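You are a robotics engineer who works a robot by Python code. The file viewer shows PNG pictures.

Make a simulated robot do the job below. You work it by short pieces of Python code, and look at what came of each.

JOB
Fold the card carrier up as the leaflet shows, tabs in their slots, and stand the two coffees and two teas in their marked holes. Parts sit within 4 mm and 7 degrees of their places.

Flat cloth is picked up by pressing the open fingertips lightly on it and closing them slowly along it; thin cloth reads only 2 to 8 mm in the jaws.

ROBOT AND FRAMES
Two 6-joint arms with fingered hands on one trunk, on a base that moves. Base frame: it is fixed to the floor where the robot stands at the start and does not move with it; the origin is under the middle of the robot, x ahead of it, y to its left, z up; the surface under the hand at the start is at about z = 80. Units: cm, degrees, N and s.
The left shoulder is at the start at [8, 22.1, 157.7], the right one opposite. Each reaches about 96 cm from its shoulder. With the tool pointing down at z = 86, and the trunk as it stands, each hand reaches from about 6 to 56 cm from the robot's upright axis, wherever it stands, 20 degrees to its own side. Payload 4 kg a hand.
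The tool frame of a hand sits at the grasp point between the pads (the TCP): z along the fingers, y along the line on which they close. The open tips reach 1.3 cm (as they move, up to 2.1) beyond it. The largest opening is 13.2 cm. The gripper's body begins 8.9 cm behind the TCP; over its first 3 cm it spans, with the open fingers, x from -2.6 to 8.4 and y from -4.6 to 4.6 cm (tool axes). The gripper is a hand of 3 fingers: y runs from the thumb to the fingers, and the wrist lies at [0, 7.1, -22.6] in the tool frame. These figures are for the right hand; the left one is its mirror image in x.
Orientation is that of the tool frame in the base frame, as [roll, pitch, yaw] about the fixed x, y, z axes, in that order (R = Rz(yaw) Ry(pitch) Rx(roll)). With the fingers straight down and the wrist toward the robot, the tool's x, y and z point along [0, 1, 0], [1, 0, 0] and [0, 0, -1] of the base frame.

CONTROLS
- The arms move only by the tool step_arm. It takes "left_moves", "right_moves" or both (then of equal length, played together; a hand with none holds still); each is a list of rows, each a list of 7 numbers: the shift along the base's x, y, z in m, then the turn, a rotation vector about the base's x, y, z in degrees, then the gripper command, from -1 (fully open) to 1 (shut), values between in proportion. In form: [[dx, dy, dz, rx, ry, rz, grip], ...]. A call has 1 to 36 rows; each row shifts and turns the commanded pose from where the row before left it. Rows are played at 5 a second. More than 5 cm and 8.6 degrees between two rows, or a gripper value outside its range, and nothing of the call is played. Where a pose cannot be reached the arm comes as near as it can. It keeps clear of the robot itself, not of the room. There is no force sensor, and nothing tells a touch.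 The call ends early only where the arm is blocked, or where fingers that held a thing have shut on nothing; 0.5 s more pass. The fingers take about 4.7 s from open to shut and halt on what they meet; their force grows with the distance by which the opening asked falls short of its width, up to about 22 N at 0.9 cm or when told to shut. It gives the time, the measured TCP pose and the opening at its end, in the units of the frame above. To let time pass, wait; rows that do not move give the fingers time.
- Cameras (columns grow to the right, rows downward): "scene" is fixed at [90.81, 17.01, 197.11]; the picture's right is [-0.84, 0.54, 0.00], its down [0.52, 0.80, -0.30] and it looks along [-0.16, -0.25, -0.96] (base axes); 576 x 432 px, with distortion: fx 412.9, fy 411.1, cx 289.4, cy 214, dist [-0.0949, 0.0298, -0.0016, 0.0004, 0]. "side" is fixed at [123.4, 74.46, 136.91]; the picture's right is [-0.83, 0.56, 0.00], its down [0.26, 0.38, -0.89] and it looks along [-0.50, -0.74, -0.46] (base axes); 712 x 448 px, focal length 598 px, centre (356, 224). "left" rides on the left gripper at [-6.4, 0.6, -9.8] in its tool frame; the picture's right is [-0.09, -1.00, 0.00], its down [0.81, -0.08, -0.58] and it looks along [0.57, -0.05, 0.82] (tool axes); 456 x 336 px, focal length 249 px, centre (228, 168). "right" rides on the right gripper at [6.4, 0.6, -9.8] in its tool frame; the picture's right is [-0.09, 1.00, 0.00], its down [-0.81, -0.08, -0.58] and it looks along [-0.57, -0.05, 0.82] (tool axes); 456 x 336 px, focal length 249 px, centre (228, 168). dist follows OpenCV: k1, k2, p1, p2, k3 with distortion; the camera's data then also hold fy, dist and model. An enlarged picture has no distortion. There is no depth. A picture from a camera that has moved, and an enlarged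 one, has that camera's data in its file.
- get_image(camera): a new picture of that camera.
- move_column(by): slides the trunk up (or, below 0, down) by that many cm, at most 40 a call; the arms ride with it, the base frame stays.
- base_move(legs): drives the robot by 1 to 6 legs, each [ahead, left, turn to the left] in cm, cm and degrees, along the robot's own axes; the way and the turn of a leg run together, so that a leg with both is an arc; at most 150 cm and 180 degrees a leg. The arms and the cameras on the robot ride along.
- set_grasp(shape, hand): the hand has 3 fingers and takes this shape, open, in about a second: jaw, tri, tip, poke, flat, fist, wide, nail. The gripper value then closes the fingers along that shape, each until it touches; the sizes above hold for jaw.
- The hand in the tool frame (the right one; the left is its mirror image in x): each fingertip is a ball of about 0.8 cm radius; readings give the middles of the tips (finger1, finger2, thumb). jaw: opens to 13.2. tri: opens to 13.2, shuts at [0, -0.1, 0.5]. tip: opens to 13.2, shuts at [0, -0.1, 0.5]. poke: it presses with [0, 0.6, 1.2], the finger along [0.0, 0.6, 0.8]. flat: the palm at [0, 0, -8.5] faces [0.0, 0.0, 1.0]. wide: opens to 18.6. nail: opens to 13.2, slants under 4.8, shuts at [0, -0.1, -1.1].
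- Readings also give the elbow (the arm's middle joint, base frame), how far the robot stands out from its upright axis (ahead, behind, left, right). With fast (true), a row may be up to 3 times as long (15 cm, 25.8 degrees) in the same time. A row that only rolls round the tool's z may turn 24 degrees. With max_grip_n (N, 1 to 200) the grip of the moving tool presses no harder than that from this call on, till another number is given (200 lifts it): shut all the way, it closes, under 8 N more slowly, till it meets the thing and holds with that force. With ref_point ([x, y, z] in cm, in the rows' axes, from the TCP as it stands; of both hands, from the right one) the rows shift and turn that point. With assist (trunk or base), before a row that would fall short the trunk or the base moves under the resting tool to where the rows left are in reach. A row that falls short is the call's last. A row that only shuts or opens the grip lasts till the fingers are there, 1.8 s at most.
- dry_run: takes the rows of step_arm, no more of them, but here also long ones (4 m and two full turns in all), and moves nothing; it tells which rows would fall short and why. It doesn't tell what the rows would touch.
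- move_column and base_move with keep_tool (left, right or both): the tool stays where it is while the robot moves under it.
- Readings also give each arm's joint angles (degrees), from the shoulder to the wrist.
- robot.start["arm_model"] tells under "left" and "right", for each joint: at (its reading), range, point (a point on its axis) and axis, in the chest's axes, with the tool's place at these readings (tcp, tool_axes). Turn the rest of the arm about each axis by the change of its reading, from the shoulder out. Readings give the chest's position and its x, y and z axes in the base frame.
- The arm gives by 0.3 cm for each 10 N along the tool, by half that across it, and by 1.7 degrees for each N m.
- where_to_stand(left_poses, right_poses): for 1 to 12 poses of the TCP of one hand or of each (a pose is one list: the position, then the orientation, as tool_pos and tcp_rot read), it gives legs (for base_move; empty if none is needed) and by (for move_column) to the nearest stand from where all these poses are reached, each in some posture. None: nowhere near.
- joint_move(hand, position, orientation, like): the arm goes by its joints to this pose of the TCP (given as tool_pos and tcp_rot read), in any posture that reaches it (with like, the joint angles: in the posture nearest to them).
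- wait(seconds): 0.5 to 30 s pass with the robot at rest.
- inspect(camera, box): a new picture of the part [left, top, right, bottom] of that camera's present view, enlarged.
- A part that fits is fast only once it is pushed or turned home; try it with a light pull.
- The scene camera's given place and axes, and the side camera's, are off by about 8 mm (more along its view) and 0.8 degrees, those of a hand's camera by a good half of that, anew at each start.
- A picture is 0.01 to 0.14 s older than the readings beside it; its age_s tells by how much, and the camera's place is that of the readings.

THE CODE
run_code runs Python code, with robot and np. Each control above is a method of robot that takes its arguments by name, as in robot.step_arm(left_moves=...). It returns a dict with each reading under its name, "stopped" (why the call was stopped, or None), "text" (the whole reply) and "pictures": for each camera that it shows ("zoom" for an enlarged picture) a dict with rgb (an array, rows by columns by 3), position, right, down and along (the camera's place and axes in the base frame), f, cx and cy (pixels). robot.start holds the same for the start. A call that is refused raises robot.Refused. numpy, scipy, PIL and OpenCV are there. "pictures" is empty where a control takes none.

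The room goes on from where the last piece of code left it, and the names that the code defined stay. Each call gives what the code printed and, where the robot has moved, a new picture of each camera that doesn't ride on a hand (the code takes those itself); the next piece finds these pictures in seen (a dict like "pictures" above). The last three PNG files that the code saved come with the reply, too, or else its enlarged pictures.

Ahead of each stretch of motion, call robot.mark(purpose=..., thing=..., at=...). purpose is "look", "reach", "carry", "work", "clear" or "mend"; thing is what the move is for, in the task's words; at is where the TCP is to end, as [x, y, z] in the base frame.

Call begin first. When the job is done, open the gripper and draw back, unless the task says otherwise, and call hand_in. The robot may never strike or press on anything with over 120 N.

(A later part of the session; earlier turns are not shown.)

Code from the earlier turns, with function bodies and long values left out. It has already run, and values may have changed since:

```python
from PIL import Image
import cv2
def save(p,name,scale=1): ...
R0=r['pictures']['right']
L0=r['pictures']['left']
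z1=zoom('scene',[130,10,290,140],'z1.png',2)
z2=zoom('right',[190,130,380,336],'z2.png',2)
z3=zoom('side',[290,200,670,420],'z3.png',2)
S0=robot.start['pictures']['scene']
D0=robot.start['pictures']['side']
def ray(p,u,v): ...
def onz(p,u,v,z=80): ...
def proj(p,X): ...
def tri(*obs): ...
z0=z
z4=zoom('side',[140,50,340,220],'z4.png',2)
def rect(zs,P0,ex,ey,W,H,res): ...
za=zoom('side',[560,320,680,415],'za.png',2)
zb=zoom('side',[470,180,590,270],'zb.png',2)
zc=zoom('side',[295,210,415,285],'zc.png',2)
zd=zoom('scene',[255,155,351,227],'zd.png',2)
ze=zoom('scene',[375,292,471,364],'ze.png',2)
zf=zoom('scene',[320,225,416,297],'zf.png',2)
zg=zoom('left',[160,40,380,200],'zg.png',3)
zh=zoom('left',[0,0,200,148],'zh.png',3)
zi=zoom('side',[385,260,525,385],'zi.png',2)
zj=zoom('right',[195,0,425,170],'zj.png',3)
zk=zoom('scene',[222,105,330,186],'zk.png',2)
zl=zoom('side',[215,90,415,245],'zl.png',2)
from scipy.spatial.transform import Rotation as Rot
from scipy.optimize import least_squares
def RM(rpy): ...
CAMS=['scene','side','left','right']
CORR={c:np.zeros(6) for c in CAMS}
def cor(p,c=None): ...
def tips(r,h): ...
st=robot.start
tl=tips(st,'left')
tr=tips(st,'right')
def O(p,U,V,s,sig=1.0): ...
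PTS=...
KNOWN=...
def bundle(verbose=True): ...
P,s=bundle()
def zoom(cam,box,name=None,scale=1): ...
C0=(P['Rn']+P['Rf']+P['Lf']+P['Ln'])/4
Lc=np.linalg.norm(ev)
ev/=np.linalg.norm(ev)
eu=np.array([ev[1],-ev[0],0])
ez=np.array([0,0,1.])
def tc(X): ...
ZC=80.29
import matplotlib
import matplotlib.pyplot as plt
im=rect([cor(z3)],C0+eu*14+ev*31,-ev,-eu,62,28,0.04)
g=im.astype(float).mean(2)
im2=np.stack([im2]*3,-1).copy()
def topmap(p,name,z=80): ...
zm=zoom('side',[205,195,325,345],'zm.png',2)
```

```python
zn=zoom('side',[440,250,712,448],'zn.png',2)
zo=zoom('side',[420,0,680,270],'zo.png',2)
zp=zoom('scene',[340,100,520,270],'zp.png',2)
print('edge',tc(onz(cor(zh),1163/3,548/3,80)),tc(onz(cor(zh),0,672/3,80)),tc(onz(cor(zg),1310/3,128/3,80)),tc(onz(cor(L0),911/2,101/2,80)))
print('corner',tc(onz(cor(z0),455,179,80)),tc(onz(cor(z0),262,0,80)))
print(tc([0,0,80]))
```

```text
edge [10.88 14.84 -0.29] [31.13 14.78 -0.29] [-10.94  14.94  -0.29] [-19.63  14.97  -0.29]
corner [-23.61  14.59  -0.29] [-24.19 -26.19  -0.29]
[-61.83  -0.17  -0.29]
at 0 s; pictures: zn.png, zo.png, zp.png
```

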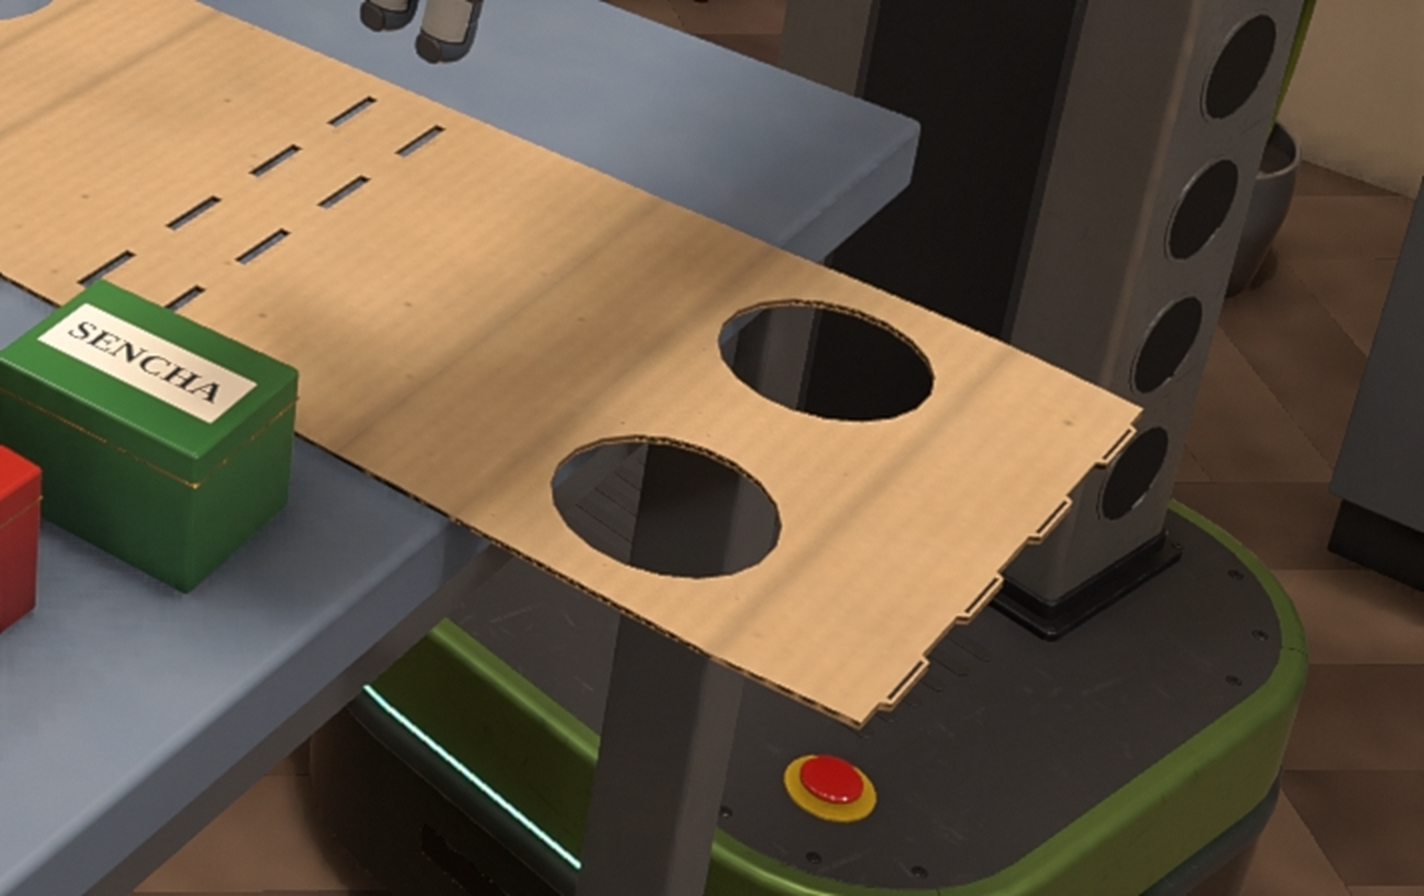

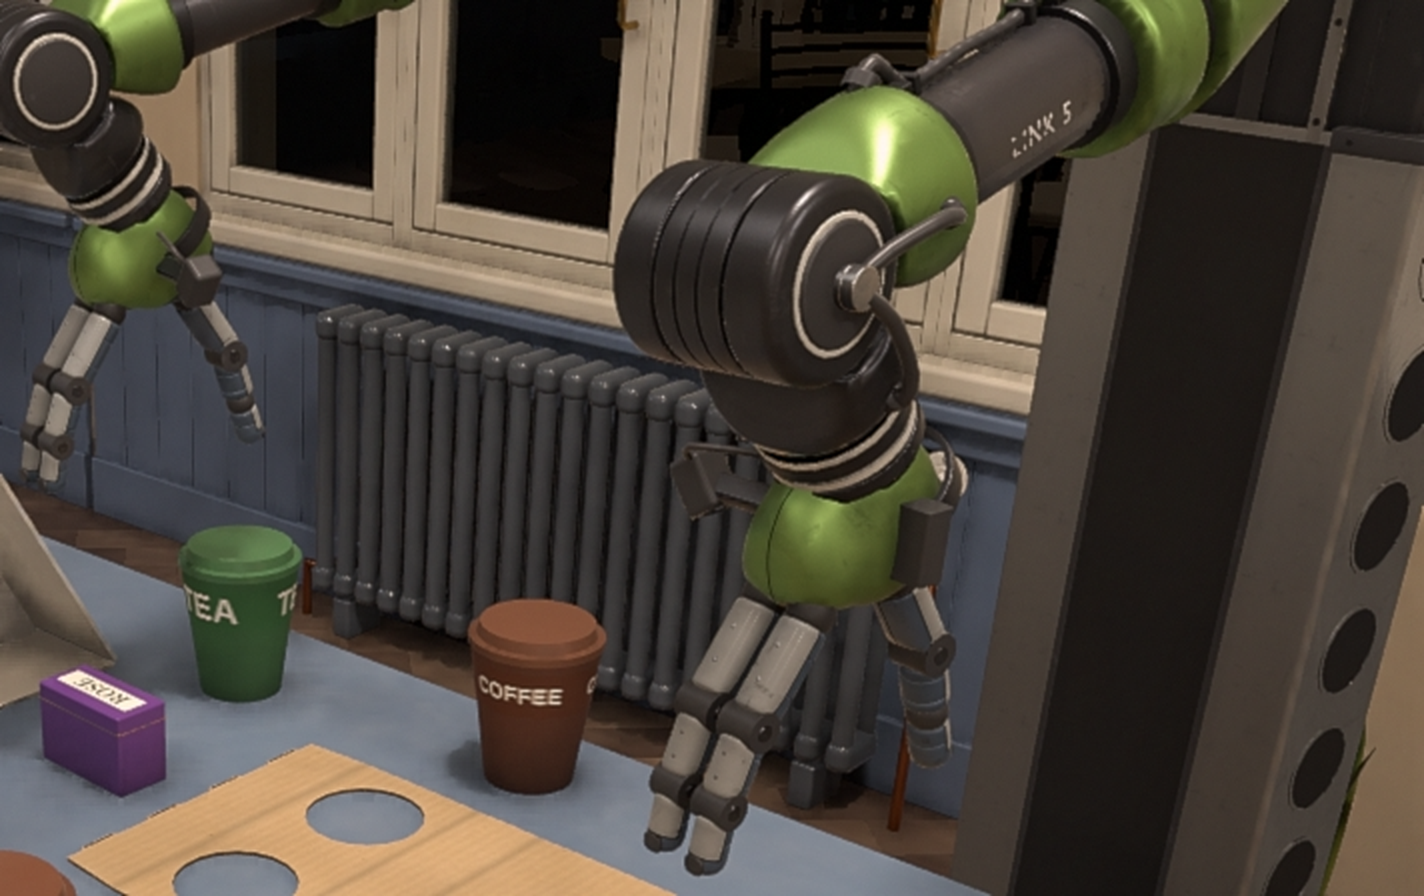

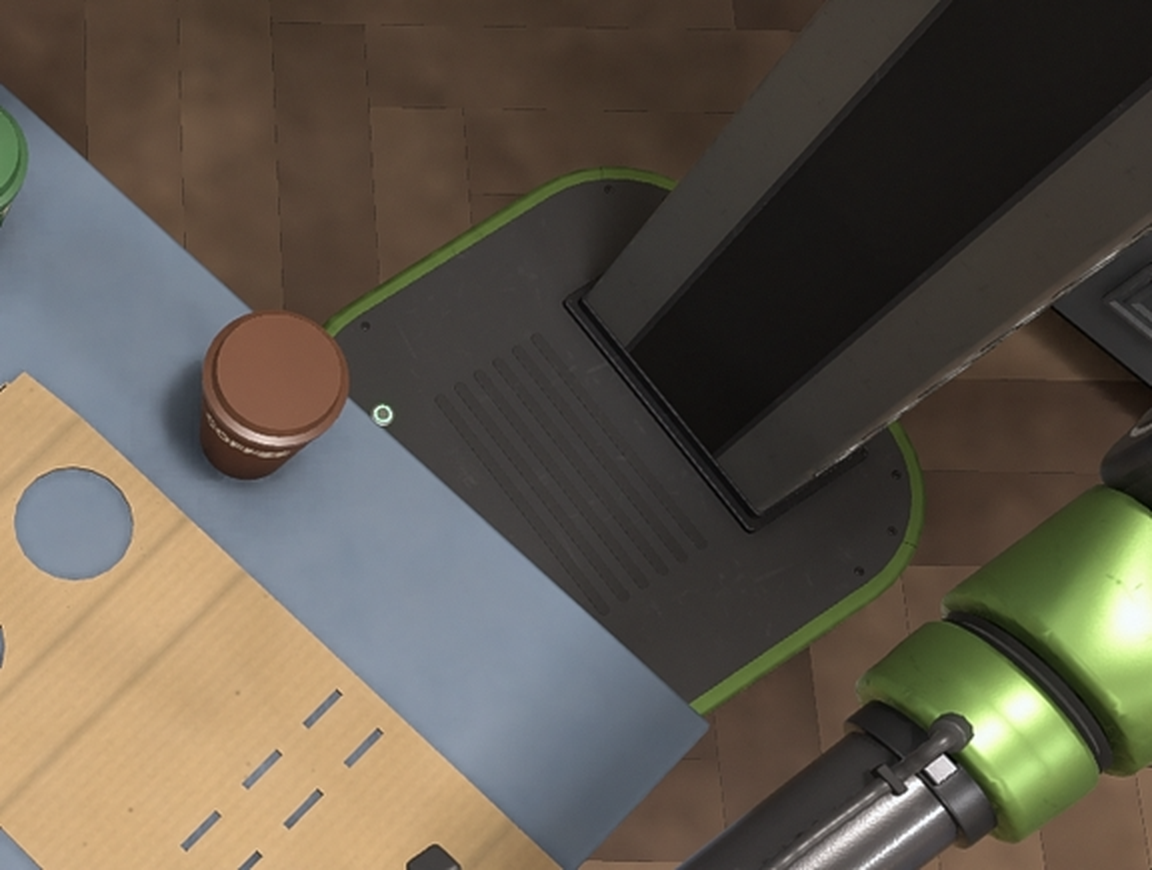

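```python
def T2(*o): return tri(*[(cor(p),(U+.5)/s,(V+.5)/s) for p,U,V,s in o])
def OZ(p,U,V,s,z): return onz(cor(p),(U+.5)/s,(V+.5)/s,z)
for a,b in [((896,474),(1236,575)),((858,571),(1234,680))]: X,e=T2((zp,*a,2),(zn,*b,2)); print(X,e)
zb_=X[2]
print('front',OZ(zn,440,622,2,zb_),OZ(zn,600,740,2,zb_),OZ(zn,725,812,2,zb_),OZ(zn,918,872,2,zb_))
for U,V in [(620,615),(710,660),(742,670)]:
    o,d=ray(cor(zn),U/2,V/2); o=tc(o); d=np.array([d@eu,d@ev,d[2]])
    print([ (o+d*(u-o[0])/d[0]).round(1) for u in (-14,-16,-18,-20,-22)])
# cups
c1,e=T2((zp,277,371,2),(zo,538,622,2)); print('coffee near',c1,e,tc(c1))
zt=c1[2]
for n,(p,U,V) in {'coffee far':(zm,795,433),'tea far':(zm,581,120),'tea near':(zl,944,427)}.items():
    X=OZ(p,U,V,2,zt); print(n,X,tc(X))
# hand geometry in the tool frame (right hand)
def tot(X,r,h): return (X-np.array(r[h+'_tool_pos']))@RM(r[h+'_tcp_rot'])
for n,a,b in [('PIP',(551,404),(660,161)),('DIP',(514,486),(636,259)),('thumbPIP',(944,128),(935,101))]:
    X,e=T2((zk,*a,2),(zl,*b,2)); print(n,tot(X,st,'right'),e)
def ontoolx(p,U,V,s,r,h,x):
    o,d=ray(cor(p),(U+.5)/s,(V+.5)/s); o=tot(o,r,h); d=d@RM(r[h+'_tcp_rot']); return o+d*(x-o[0])/d[0]
for n,U,V,x in [('PIP',546,408,2.35),('DIP',455,647,2.2),('tPIP',1075,175,1.3),('tDIP',1035,350,0),('nail',332,800,1.2),('nail lo',340,836,1.5),('MCP',690,40,1.2)]: print(n,ontoolx(zb,U,V,2,st,'left',x))
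AM=st['arm_model']; IDX=[0,1,3,4,5,6]
def fk(h,q,chest,full=False):
    m=AM[h]; R=np.eye(3); t=np.zeros(3); pts=[];axs=[]
    for k,i in enumerate(IDX):
        a=np.array(m['axis'][i]); a=a/np.linalg.norm(a); p=np.array(m['point'][i])
        pts.append(R@p+t); axs.append(R@a)
        Ri=Rot.from_rotvec(a*np.radians(q[k]-m['at'][i])).as_matrix()
        t=R@(p-Ri@p)+t; R=R@Ri
    cp,cR=chest
    pos=cp+cR@(R@np.array(m['tcp'])+t); Rt=cR@R@np.array(m['tool_axes']).T
    if full: return pos,Rt,cp+np.array(pts)@cR.T,np.array(axs)@cR.T
    return pos,Rt
def chest_of(r): return np.array(r['chest position']),np.array(r['chest axes']).T
def q_of(r,h): return np.array(r[h+'_joint angles'])[IDX]
LIM=np.array(AM['left']['range'])[IDX]
def ik(h,pos,Rt,q0,chest,it=60,clip=True):
    q=np.array(q0,float)
    for _ in range(it):
        p,R,pts,axs=fk(h,q,chest,True)
        e=np.concatenate([pos-p,30*Rot.from_matrix(Rt@R.T).as_rotvec()])
        if np.linalg.norm(e)<0.01: break
        J=np.concatenate([np.cross(axs,p-pts),30*axs],1).T
        dq=np.degrees(J.T@np.linalg.solve(J@J.T+1.0*np.eye(6),e)); dq*=min(1,20/np.abs(dq).max()); q=q+dq
        if clip: q=np.clip(q,LIM[:,0],LIM[:,1])
    return q,np.linalg.norm(e)
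print(fk('left',q_of(st,'left'),chest_of(st)))
```

```text
[-20.34  15.78  25.37] [0.06, 0.06]
[-11.47  20.91  25.51] [0.1, 0.1]
front [23.02 -8.39 25.51] [22.58  3.62 25.51] [21.1  11.17 25.51] [16.01 19.76 25.51]
[array([-14. ,  10.1, -22.9]), array([-16. ,   9.2, -24.7]), array([-18. ,   8.3, -26.6]), array([-20. ,   7.4, -28.4]), array([-22. ,   6.5, -30.2])]
[array([-14. ,  14.3, -22.7]), array([-16. ,  13.5, -24.6]), array([-18. ,  12.7, -26.4]), array([-20. ,  11.9, -28.2]), array([-22. ,  11.1, -30. ])]
[array([-14. ,  15.7, -22.4]), array([-16. ,  14.9, -24.2]), array([-18. ,  14.2, -26. ]), array([-20. ,  13.4, -27.8]), array([-22. ,  12.6, -29.6])]
coffee near [46.99 -7.31 90.36] [0.05, 0.05] [-17.16 -16.48  10.07]
coffee far [89.24  2.15 90.36] [ 26.11 -15.44  10.07]
tea far [ 85.99 -18.41  90.36] [ 18.93 -34.97  10.07]
tea near [ 54.42 -28.75  90.36] [-14.06 -38.96  10.07]
PIP [ 1.93  5.83 -4.91] [0.03, 0.03]
DIP [ 1.89  6.95 -1.7 ] [0.01, 0.01]
thumbPIP [ 0.87 -5.92 -4.84] [0.02, 0.02]
PIP [ 2.35  6.29 -5.13]
DIP [ 2.2   7.3  -1.89]
tPIP [ 1.3  -5.35 -5.09]
tDIP [ 0.   -6.91 -1.45]
nail [1.2  8.19 0.59]
nail lo [1.5  8.3  0.96]
MCP [ 1.2   3.02 -9.07]
(array([62.15, 27.2 , 98.78]), array([[-0.,  1.,  0.],
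       [ 1.,  0.,  0.],
       [ 0.,  0., -1.]]))
at 0 s; pictures: none, as the robot has not moved
```

```python
def unit(a): a=np.array(a,float); return a/np.linalg.norm(a)
CF={'o':np.array([C0[0],C0[1],0.]),'R':np.stack([eu,ev,ez],1)}
def cw(u,v,z): return CF['o']+CF['R']@np.array([u,v,z],float)
def wc(X): return (np.array(X)-CF['o'])@CF['R']
def ori(z,y):
    z=unit(z); y=np.array(y,float); y=unit(y-z*(y@z)); return CF['R']@np.stack([np.cross(y,z),y,z],1)
def Ru(deg): return Rot.from_rotvec(CF['R'][:,0]*np.radians(deg)).as_matrix()
sd=lambda a:np.sin(np.radians(a)); cd=lambda a:np.cos(np.radians(a))
def interp(a,b,t):
    rv=Rot.from_matrix(b[1]@a[1].T).as_rotvec()
    return (a[0]+(b[0]-a[0])*t, Rot.from_rotvec(rv*t).as_matrix()@a[1])
def follow(h,poses,q,chest,n=12):
    out=[]; cur=fk(h,q,chest)
    for p in poses:
        worst=0; marg=999
        for t in np.linspace(0,1,n+1)[1:]:
            q,e=ik(h,*interp(cur,p,t),q,chest); worst=max(worst,e)
        cur=p; out.append((q.copy(),worst,e))
    return out
ZM=80.16
def L2pose(phi,g=10,r=2.9,u=-9.3):
    R=Ru(phi)@ori([cd(g),-sd(g),0],[0,0,1]); return cw(u,24.3+r*cd(phi),ZM+r*sd(phi)),R
def lean(az,el): # direction of the fingers: azimuth from +u toward +v, and below the horizontal
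    return np.array([cd(el)*cd(az),cd(el)*sd(az),-sd(el)])
LP={'pre':(cw(-14,27.2,88),L2pose(0)[1]),'2L0':L2pose(0),'2L60':L2pose(60),'2L120':L2pose(120),'up':(cw(-16,20,92),ori(lean(-10,25),[0,-1,1])),
 'holdDeck':(cw(0,-18,81.3),ori(lean(-45,55),[0,0,1])),'holdWall':(cw(-7,-12,81.3),ori(lean(-35,45),[0,0,1])),'holdBase':(cw(-3,2,81.3),ori(lean(-20,50),[0,0,1])),
 'push0':(cw(-9,22.5,78),ori(lean(0,0),[0,0,1])),'push90':(cw(-9,17,88),ori(lean(0,0),[0,1,1])),'push180':(cw(-8,3,86),ori(lean(0,20),[0,0,1]))}
RP={'pre':(cw(7.8,-27,92),ori([0,0,-1],[0,-1,0])),'scoop':(cw(7.8,-27,80.5),Ru(10)@ori([0,0,-1],[0,-1,0])),'over':(cw(7.8,-20,85),Ru(10)@ori([0,0,-1],[0,-1,0])),
 'lift':(cw(7.8,-16,90),Ru(-45)@ori([0,0,-1],[0,-1,0])),'push60':(cw(0,-20,86),ori(lean(60,40),[0,0,1])),'push180':(cw(0,-3,86),ori(lean(60,60),[0,0,1])),
 'holdWall':(cw(-3,12,81.3),ori(lean(45,55),[0,0,1])),'teaN':(cw(-14,-39,88),ori([0,0,-1],[1,-1,0])),'teaF':(cw(19,-35,88),ori(lean(-5,60),[0,-1,0])),'cofF':(cw(26,-15.4,88),ori(lean(10,45),[0,-1,0]))}
def chest_at(fw,turn,drop,lat=0):
    R=Rot.from_euler('z',turn,degrees=True).as_matrix(); cp,cR=chest_of(st)
    return R@(cp+[fw,lat,-drop]),R@cR
for fw,turn,drop in [(7,11.2,14),(7,11.2,20)]:
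    print('==',fw,turn,drop); ch=chest_at(fw,turn,drop)
    for h,PP in (('left',LP),('right',RP)):
        for n,(q,w,e) in zip(PP,follow(h,list(PP.values()),np.clip(q_of(st,h),LIM[:,0],LIM[:,1]),ch)): print(h,n,q.round(0),round(w,1),round(e,1))
```

```text
== 7 11.2 14
left pre [ 41. -33. 103.  53. -48. -80.] 3.4 0.0
left 2L0 [ 31. -21.  82.  61. -35. -85.] 0.0 0.0
left 2L60 [ -1. -27.  90. -84. -31.  28.] 0.0 0.0
left 2L120 [ -25.  -17.   69. -115.  -79.   14.] 0.0 0.0
left up [-17. -40. 126. -37. -60. -10.] 0.0 0.0
left holdDeck [-40.  28.  53.  -0. -87.  -5.] 0.0 0.0
left holdWall [-42.   5.  83.  -1. -84.   7.] 0.0 0.0
left holdBase [-26.   2.  89.  -0. -91.   6.] 0.0 0.0
left push0 [  2. -22.  78.  14.  -6. -16.] 0.0 0.0
left push90 [  0. -29.  98.  73. -28. -33.] 0.0 0.0
left push180 [-43. -15. 101. -22. -65.  49.] 0.0 0.0
right pre [  12.   29.   70.   41. -105.   87.] 2.9 0.0
right scoop [ 16.  37.  34.  47. -90.  65.] 0.0 0.0
right over [  9.  29.  56.  49. -94.  80.] 0.0 0.0
right lift [-17.  32.  60.  -5. -93. 107.] 0.0 0.0
right push60 [ 12.   5.  90.  10. -92. -72.] 0.0 0.0
right push180 [ -18.   13.   85.   -7. -105.  -43.] 0.0 0.0
right holdWall [-37.  17.  71.  -1. -93.  -8.] 0.0 0.0
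right teaN [  31.    9.   98.   16. -115.   24.] 20.0 20.0
right teaF [ 19.  34.  51.  46. -77.  53.] 16.5 0.0
right cofF [  3.  38.  36.  65. -56.  36.] 0.0 0.0
== 7 11.2 20
left pre [ 41. -36. 115.  48. -53. -71.] 4.0 0.0
left 2L0 [ 31. -26.  96.  51. -40. -72.] 0.0 0.0
left 2L60 [ -1. -31. 103. -70. -33.  11.] 0.0 0.0
left 2L120 [ -25.  -24.   86. -113.  -74.    4.] 0.0 0.0
left up [-17. -41. 136. -34. -68. -16.] 0.0 0.0
left holdDeck [-40.  26.  67.  -0. -98.  -5.] 0.0 0.0
left holdWall [-42.   5.  94.  -1. -94.   7.] 0.0 0.0
left holdBase [ -26.    2.   99.   -0. -101.    6.] 0.0 0.0
left push0 [  2. -28.  93.   5. -15.  -6.] 0.0 0.0
left push90 [  0. -33. 110.  59. -32. -17.] 0.0 0.0
left push180 [-43. -16. 112. -21. -74.  45.] 0.0 0.0
right pre [  12.   31.   78.   43. -112.   93.] 6.0 0.0
right scoop [ 16.  32.  54.  48. -99.  76.] 0.0 0.0
right over [   9.   28.   68.   50. -101.   89.] 0.0 0.0
right lift [ -17.   32.   70.   -5. -103.  106.] 0.0 0.0
right push60 [  12.    6.   99.   10. -102.  -70.] 0.0 0.0
right push180 [ -18.   14.   93.   -7. -115.  -44.] 0.0 0.0
right holdWall [ -37.   16.   82.   -1. -103.   -8.] 0.0 0.0
right teaN [  33.   12.  111.   23. -115.   31.] 30.4 30.4
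right teaF [ 19.  32.  64.  45. -84.  61.] 25.2 0.0
right cofF [  3.  33.  54.  58. -63.  50.] 0.0 0.0
at 0 s; pictures: none, as the robot has not moved
```

```python
print('column',[OZ(zp,U,V,2,25.5) for U,V in [(585,303),(755,515),(850,450)]])
print('cabinet',OZ(zn,1330,550,2,0),OZ(zn,1424,597,2,0),OZ(zp,1051,310,2,5), OZ(S0,470,22,1,0),OZ(S0,520,50,1,0))
print('base rim',[OZ(zp,U,V,2,25.5)[:2] for U,V in [(325,328),(590,168),(675,183),(925,500),(900,575),(705,713)]])
for fw,turn,drop in [(8,20,12),(8,25,12)]:
    print('==',fw,turn,drop); ch=chest_at(fw,turn,drop)
    for h,PP in (('left',LP),('right',RP)):
        for n,(q,w,e) in zip(PP,follow(h,list(PP.values()),np.clip(q_of(st,h),LIM[:,0],LIM[:,1]),ch)):
            el=(fk(h,q,ch,True)[2][2]-ch[0])@ch[1]
            print(h,n,q.round(0),round(w,1),round(e,1),el)
```

```text
column [array([ -7.21, -12.35,  25.5 ]), array([-7.11, 11.91, 25.5 ]), array([-18.25,  11.76,  25.5 ])]
cabinet [-61.53   4.73   0.  ] [-62.2   11.52   0.  ] [-58.63  10.56   5.  ] [-98.1  -74.63   0.  ] [-110.74  -43.27   -0.  ]
base rim [array([ 14.32, -23.22]), array([-16.2, -22.9]), array([-21.91, -17.39]), array([-20.76,  19.  ]), array([-14.26,  23.11]), array([ 8.14, 23.5 ])]
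== 8 20 12
left pre [ 19. -30.  98.  52. -37. -72.] 3.0 0.0 [ -7.07  17.05 -34.4 ]
left 2L0 [ 12. -17.  75.  64. -26. -83.] 0.0 0.0 [  0.08  20.43 -36.89]
left 2L60 [-17. -21.  83. -84. -37.  33.] 0.0 0.0 [ -2.12  25.03 -36.31]
left 2L120 [ -36.  -10.   58. -114.  -82.   16.] 0.0 0.0 [  5.27  23.76 -37.55]
left up [-31. -35. 120. -38. -63.  -6.] 0.0 0.0 [ -8.02  31.43 -33.05]
left holdDeck [-49.  41.  28.  -0. -74.  -5.] 0.0 0.0 [ 25.49   1.6  -25.92]
left holdWall [-51.  12.  72.  -1. -79.   7.] 0.0 0.0 [ 14.68  13.39 -35.9 ]
left holdBase [-35.   7.  79.  -0. -87.   7.] 0.0 0.0 [ 14.44  17.16 -36.65]
left push0 [-14. -17.  70. -52.  -5.  56.] 0.0 0.0 [  0.63  23.81 -36.99]
left push90 [-16. -24.  91.  75. -22. -32.] 0.0 0.0 [ -3.99  25.32 -35.74]
left push180 [-52. -10.  93. -23. -62.  50.] 0.0 0.0 [  5.97  24.09 -37.57]
right pre [  25.   23.   76.   40. -108.   84.] 4.4 0.0 [ 24.02 -29.74 -32.9 ]
right scoop [ 29.  30.  43.  46. -94.  64.] 0.0 0.0 [ 26.94 -32.76 -30.37]
right over [ 22.  23.  63.  49. -97.  78.] 0.0 0.0 [ 24.24 -28.67 -33.02]
right lift [ -7.  23.  71.  -5. -95. 106.] 0.0 0.0 [ 25.52 -19.81 -32.93]
right push60 [ 26.  -0.  93.  10. -90. -77.] 0.0 0.0 [ 10.91 -23.76 -37.44]
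right push180 [  -8.    6.   91.   -7. -104.  -45.] 0.0 0.0 [ 14.91 -21.06 -36.87]
right holdWall [-29.   9.  78.  -1. -92.  -8.] 0.0 0.0 [ 15.93 -17.51 -36.38]
right teaN [  45.    6.   98.    9. -115.   14.] 18.9 18.9 [ 12.79 -27.41 -36.88]
right teaF [ 32.  28.  57.  47. -80.  50.] 16.2 0.0 [ 25.28 -33.19 -31.22]
right cofF [ 15.  29.  48.  64. -60.  38.] 0.0 0.0 [ 28.18 -27.56 -30.92]
== 8 25 12
left pre [  7. -28.  97.  47. -33. -63.] 2.9 0.0 [ -6.51  20.25 -34.94]
left 2L0 [  3. -15.  73.  62. -23. -77.] 0.0 0.0 [  1.41  21.78 -37.17]
left 2L60 [-24. -18.  80. -83. -38.  31.] 0.0 0.0 [  0.1   25.37 -36.79]
left 2L120 [ -41.   -7.   55. -114.  -81.   16.] 0.0 0.0 [  7.12  22.45 -37.64]
left up [-36. -31. 118. -38. -65.  -7.] 0.0 0.0 [ -5.32  31.53 -34.15]
left holdDeck [-53.  54.   2.  -1. -61.  -5.] 1.4 1.4 [ 27.06  -4.01 -18.76]
left holdWall [-55.  16.  67.  -1. -77.   6.] 0.3 0.0 [ 15.47  10.87 -35.02]
left holdBase [-40.  11.  74.  -0. -85.   7.] 0.0 0.0 [ 15.9   14.96 -35.98]
left push0 [-21. -14.  67. -55.  -7.  60.] 0.0 0.0 [  2.74  23.96 -37.31]
left push90 [-23. -21.  89.  71. -20. -28.] 0.0 0.0 [ -1.7   25.96 -36.33]
left push180 [-56.  -6.  90. -22. -62.  49.] 0.0 0.0 [  7.37  22.33 -37.65]
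right pre [  32.   21.   79.   40. -110.   82.] 5.6 0.0 [ 22.08 -31.26 -33.44]
right scoop [ 36.  28.  46.  45. -96.  64.] 0.0 0.0 [ 24.42 -34.44 -31.23]
right over [ 29.  21.  66.  49. -99.  77.] 0.0 0.0 [ 22.16 -30.14 -33.69]
right lift [ -1.  19.  76.  -5. -96. 104.] 0.0 0.0 [ 23.61 -21.86 -33.98]
right push60 [ 35.  -2.  94.  10. -91. -81.] 0.0 0.0 [  9.86 -23.69 -37.53]
right push180 [  -1.    2.   95.   -7. -104.  -46.] 0.0 0.0 [ 12.97 -21.97 -37.23]
right holdWall [-23.   5.  83.  -1. -93.  -8.] 0.0 0.0 [ 14.11 -19.29 -36.94]
right teaN [  54.    5.   99.    6. -115.    9.] 19.5 19.5 [ 11.86 -27.92 -36.92]
right teaF [ 39.  26.  60.  47. -82.  49.] 17.0 0.0 [ 23.05 -34.84 -31.78]
right cofF [ 22.  26.  54.  63. -63.  39.] 0.0 0.0 [ 25.72 -29.41 -32.07]
at 0 s; pictures: none, as the robot has not moved
```

```python
HS=('left','right')
STATE={'r':st}; CMD={}; GR={'left':-1.,'right':-1.}
def pose_of(r,h): return np.array(r[h+'_tool_pos'],float),RM(r[h+'_tcp_rot'])
def show(r,reset=False):
    STATE['r']=r
    print('t',r['clock'],'stopped',r['stopped'],'chest',r['chest position'],'robot',r['robot x, y, heading'])
    for h in HS:
        p=pose_of(r,h)
        if reset or h not in CMD: CMD[h]=p
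        print(h,'uvz',wc(p[0]),'err',(p[0]-CMD[h][0])@CF['R'],'rot',np.degrees(Rot.from_matrix(p[1]@CMD[h][1].T).as_rotvec())@CF['R'],'w',r[h+'_gripper_width'],'q',q_of(r,h),'tips',r[h+'_fingertips'])
robot.mark(purpose='reach',thing='card carrier, left end flap',at=[float(x) for x in L2pose(0)[0]])
r=robot.base_move(legs=[[7,1.2,20]]); show(r,True); print(r['text'])
```

```text
t 2.4 stopped None chest [7.12, 2.48, 157.65] robot [6.77, 2.48, 19.8]
left uvz [ 2.88 36.89 98.55] err [0. 0. 0.] rot [0. 0. 0.] w 13.19 q [   4.7   45.7   28.7   -3.3 -114.2   -4.9] tips [[-1.19, 7.38, 0.46], [1.2, 7.39, 0.49], [0.06, -7.51, 0.36]]
right uvz [ 11.28 -15.24  99.69] err [0. 0. 0.] rot [0. 0. 0.] w 13.19 q [   3.3   46.    30.2   -2.4 -116.    -3.6] tips [[1.2, 7.46, 0.47], [-1.19, 7.38, 0.48], [0.02, -7.55, 0.37]]
clock: 2.4
left_tool_pos: [56.26, 48.95, 98.55]
left_tcp_rot: [-179.9, 0.0, 109.6]
left_gripper_width: 13.19
left_shape: jaw
left_fingertips: [[-1.19, 7.38, 0.46], [1.2, 7.39, 0.49], [0.06, -7.51, 0.36]]
left_joint angles: [4.7, 45.7, 0.0, 28.7, -3.3, -114.2, -4.9]
left_elbow: [33.35, 37.97, 134.24]
right_tool_pos: [74.65, -0.54, 99.69]
right_tcp_rot: [-179.9, 0.1, 109.6]
right_gripper_width: 13.19
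right_shape: jaw
right_fingertips: [[1.2, 7.46, 0.47], [-1.19, 7.38, 0.48], [0.02, -7.55, 0.37]]
right_joint angles: [3.3, 46.0, 0.0, 30.2, -2.4, -116.0, -3.6]
right_elbow: [50.07, -7.04, 134.48]
trunk travel left (down, up): [-83.0, 1.0]
robot x, y, heading: [6.77, 2.48, 19.8]
stands out: [75.9, 29.0, 31.3, 29.8]
chest position: [7.12, 2.48, 157.65]
chest axes: [[0.9412, 0.3377, -0.0034], [-0.3377, 0.9412, 0.0003], [0.0033, 0.0009, 1.0]]
at 2 s; pictures: scene, side
```

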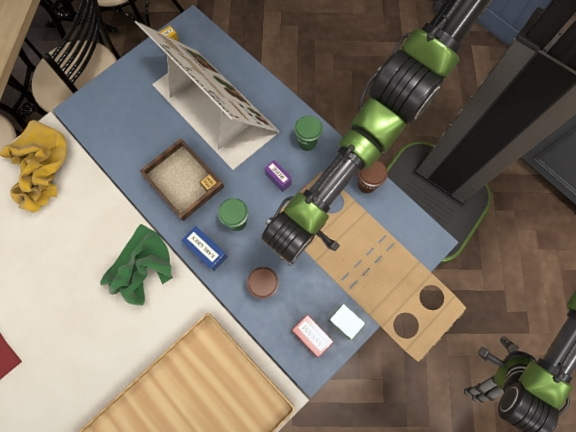

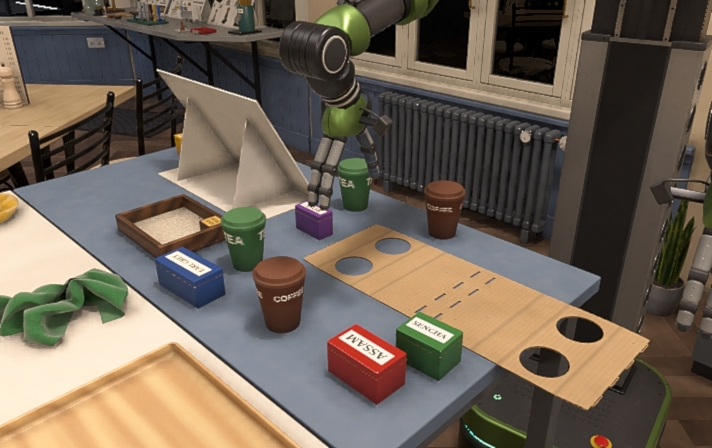

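```python
def img(cam,name=None,scale=2):
    p=robot.get_image(camera=cam)['pictures'][cam]; p['cam']=cam
    if name: save(p,name,scale)
    return p
def look(cam,X,half,name=None,scale=2):
    p=cor({'scene':S0,'side':D0}[cam] if cam in('scene','side') else img(cam))
    uv=proj(p,X)[0]; dep=(X-p['position'])@p['along']; H,W=p['rgb'].shape[:2]; hh=half*p['f']/dep; hw=hh*W/H
    hh=min(hh,H/2);hw=min(hw,W/2)
    cx=np.clip(uv[0],hw,W-hw); cy=np.clip(uv[1],hh,H-hh)
    return zoom(cam,[cx-hw,cy-hh,cx+hw,cy+hh],name,scale)
def draw(p,balls=(),lines=(),scale=2,rad=0.8):
    q=cor(p); im=np.array(Image.fromarray(p['rgb']).resize((p['rgb'].shape[1]*scale,p['rgb'].shape[0]*scale),Image.LANCZOS))
    for X in balls:
        uv=proj(q,X)[0]*scale-.5; dep=(X-q['position'])@q['along']
        if dep>1: cv2.circle(im,tuple(int(a*16) for a in uv),int(16*rad*q['f']*scale/dep),(255,0,0),1,cv2.LINE_AA,4)
    for L in lines:
        L=np.array(L)
        if ((L-q['position'])@q['along']).min()>1: cv2.polylines(im,[((proj(q,L)*scale-.5)*16).astype(np.int32)],False,(0,255,255),1,cv2.LINE_AA,4)
    return im
def out(name,*ims):
    h=max(i.shape[0] for i in ims); Image.fromarray(np.concatenate([np.pad(i,((0,h-i.shape[0]),(0,0),(0,0))) for i in ims],1)).save(name)
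r1=r
zs=[cor(zoom('scene',[cx-48,cy-36,cx+48,cy+36])) for cx,cy in [(175,52),(210,80),(240,105)]]
ex=unit(P['TR']-P['TL']); ey=unit(P['lb3']-P['TL']); nn=np.cross(ey,ex)
Image.fromarray(rect(zs,P['TL']+nn*0.15*np.sign(nn[2]),ex,ey,42,31,0.04)).save('leaf.png')
tR=tips(r1,'right'); tL=tips(r1,'left')
a1=look('side',tR.mean(0),6); a2=look('scene',tL.mean(0),9)
out('a.png',draw(a1,tR),draw(a2,tL))
R1=img('right','r1.png',3)
```

```text
at 2 s; pictures: leaf.png, r1.png
```

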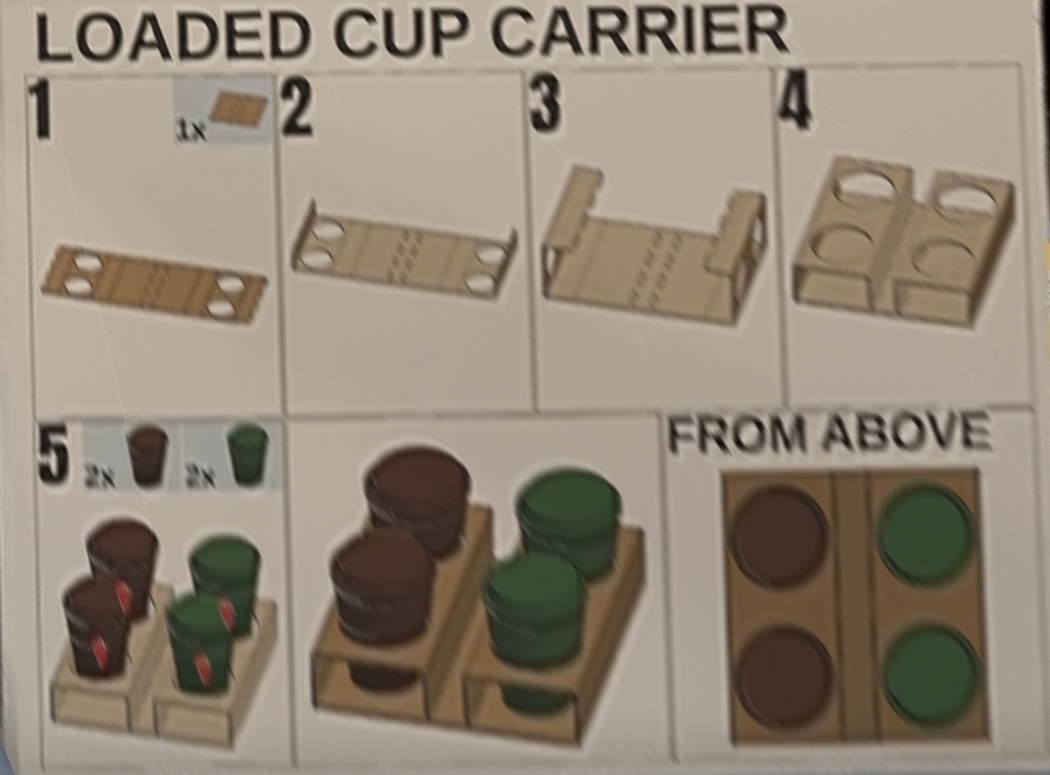

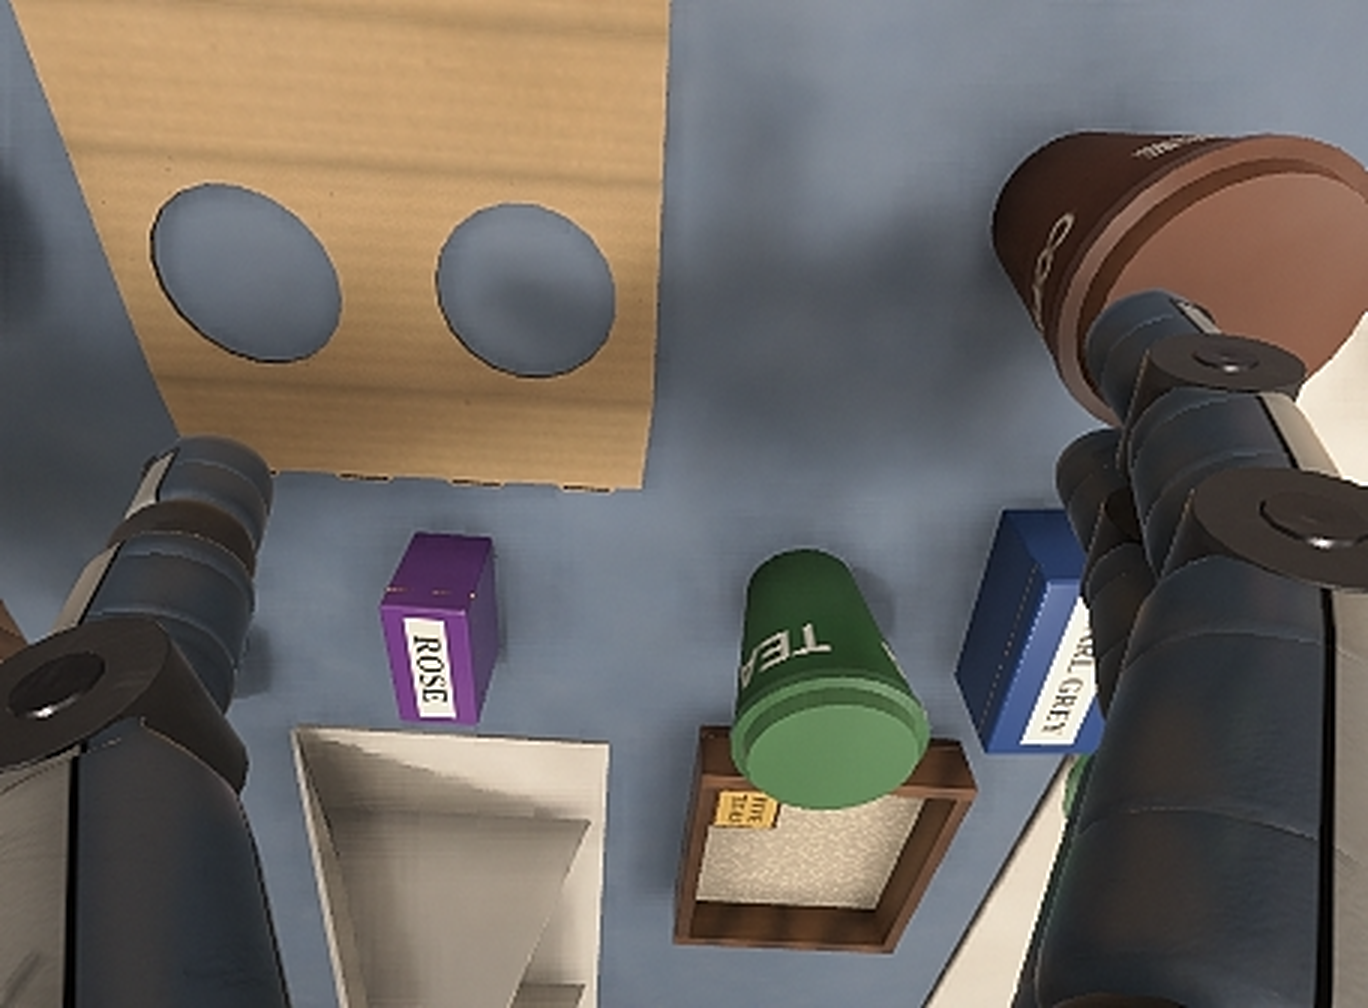

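```python
R1b=zoom('right',[85,140,245,258],'r1b.png',3)
out('a.png',draw(a1,tR)); out('b.png',draw(a2,tL))
for n in ['Rf','rose1','rose2','rose3','rose4','lb1','lb3','f1']: print(n,proj(cor(R1b),P[n])*3-.5)
```

```text
Rf [[1095.05  204.3 ]]
rose1 [[469.74 854.52]]
rose2 [[571.07 859.47]]
rose3 [[535.78 583.92]]
rose4 [[420.72 577.6 ]]
lb1 [[1005.82  932.97]]
lb3 [[122.06 879.25]]
f1 [[599.68 -35.81]]
at 2 s; pictures: r1b.png, a.png, b.png
```

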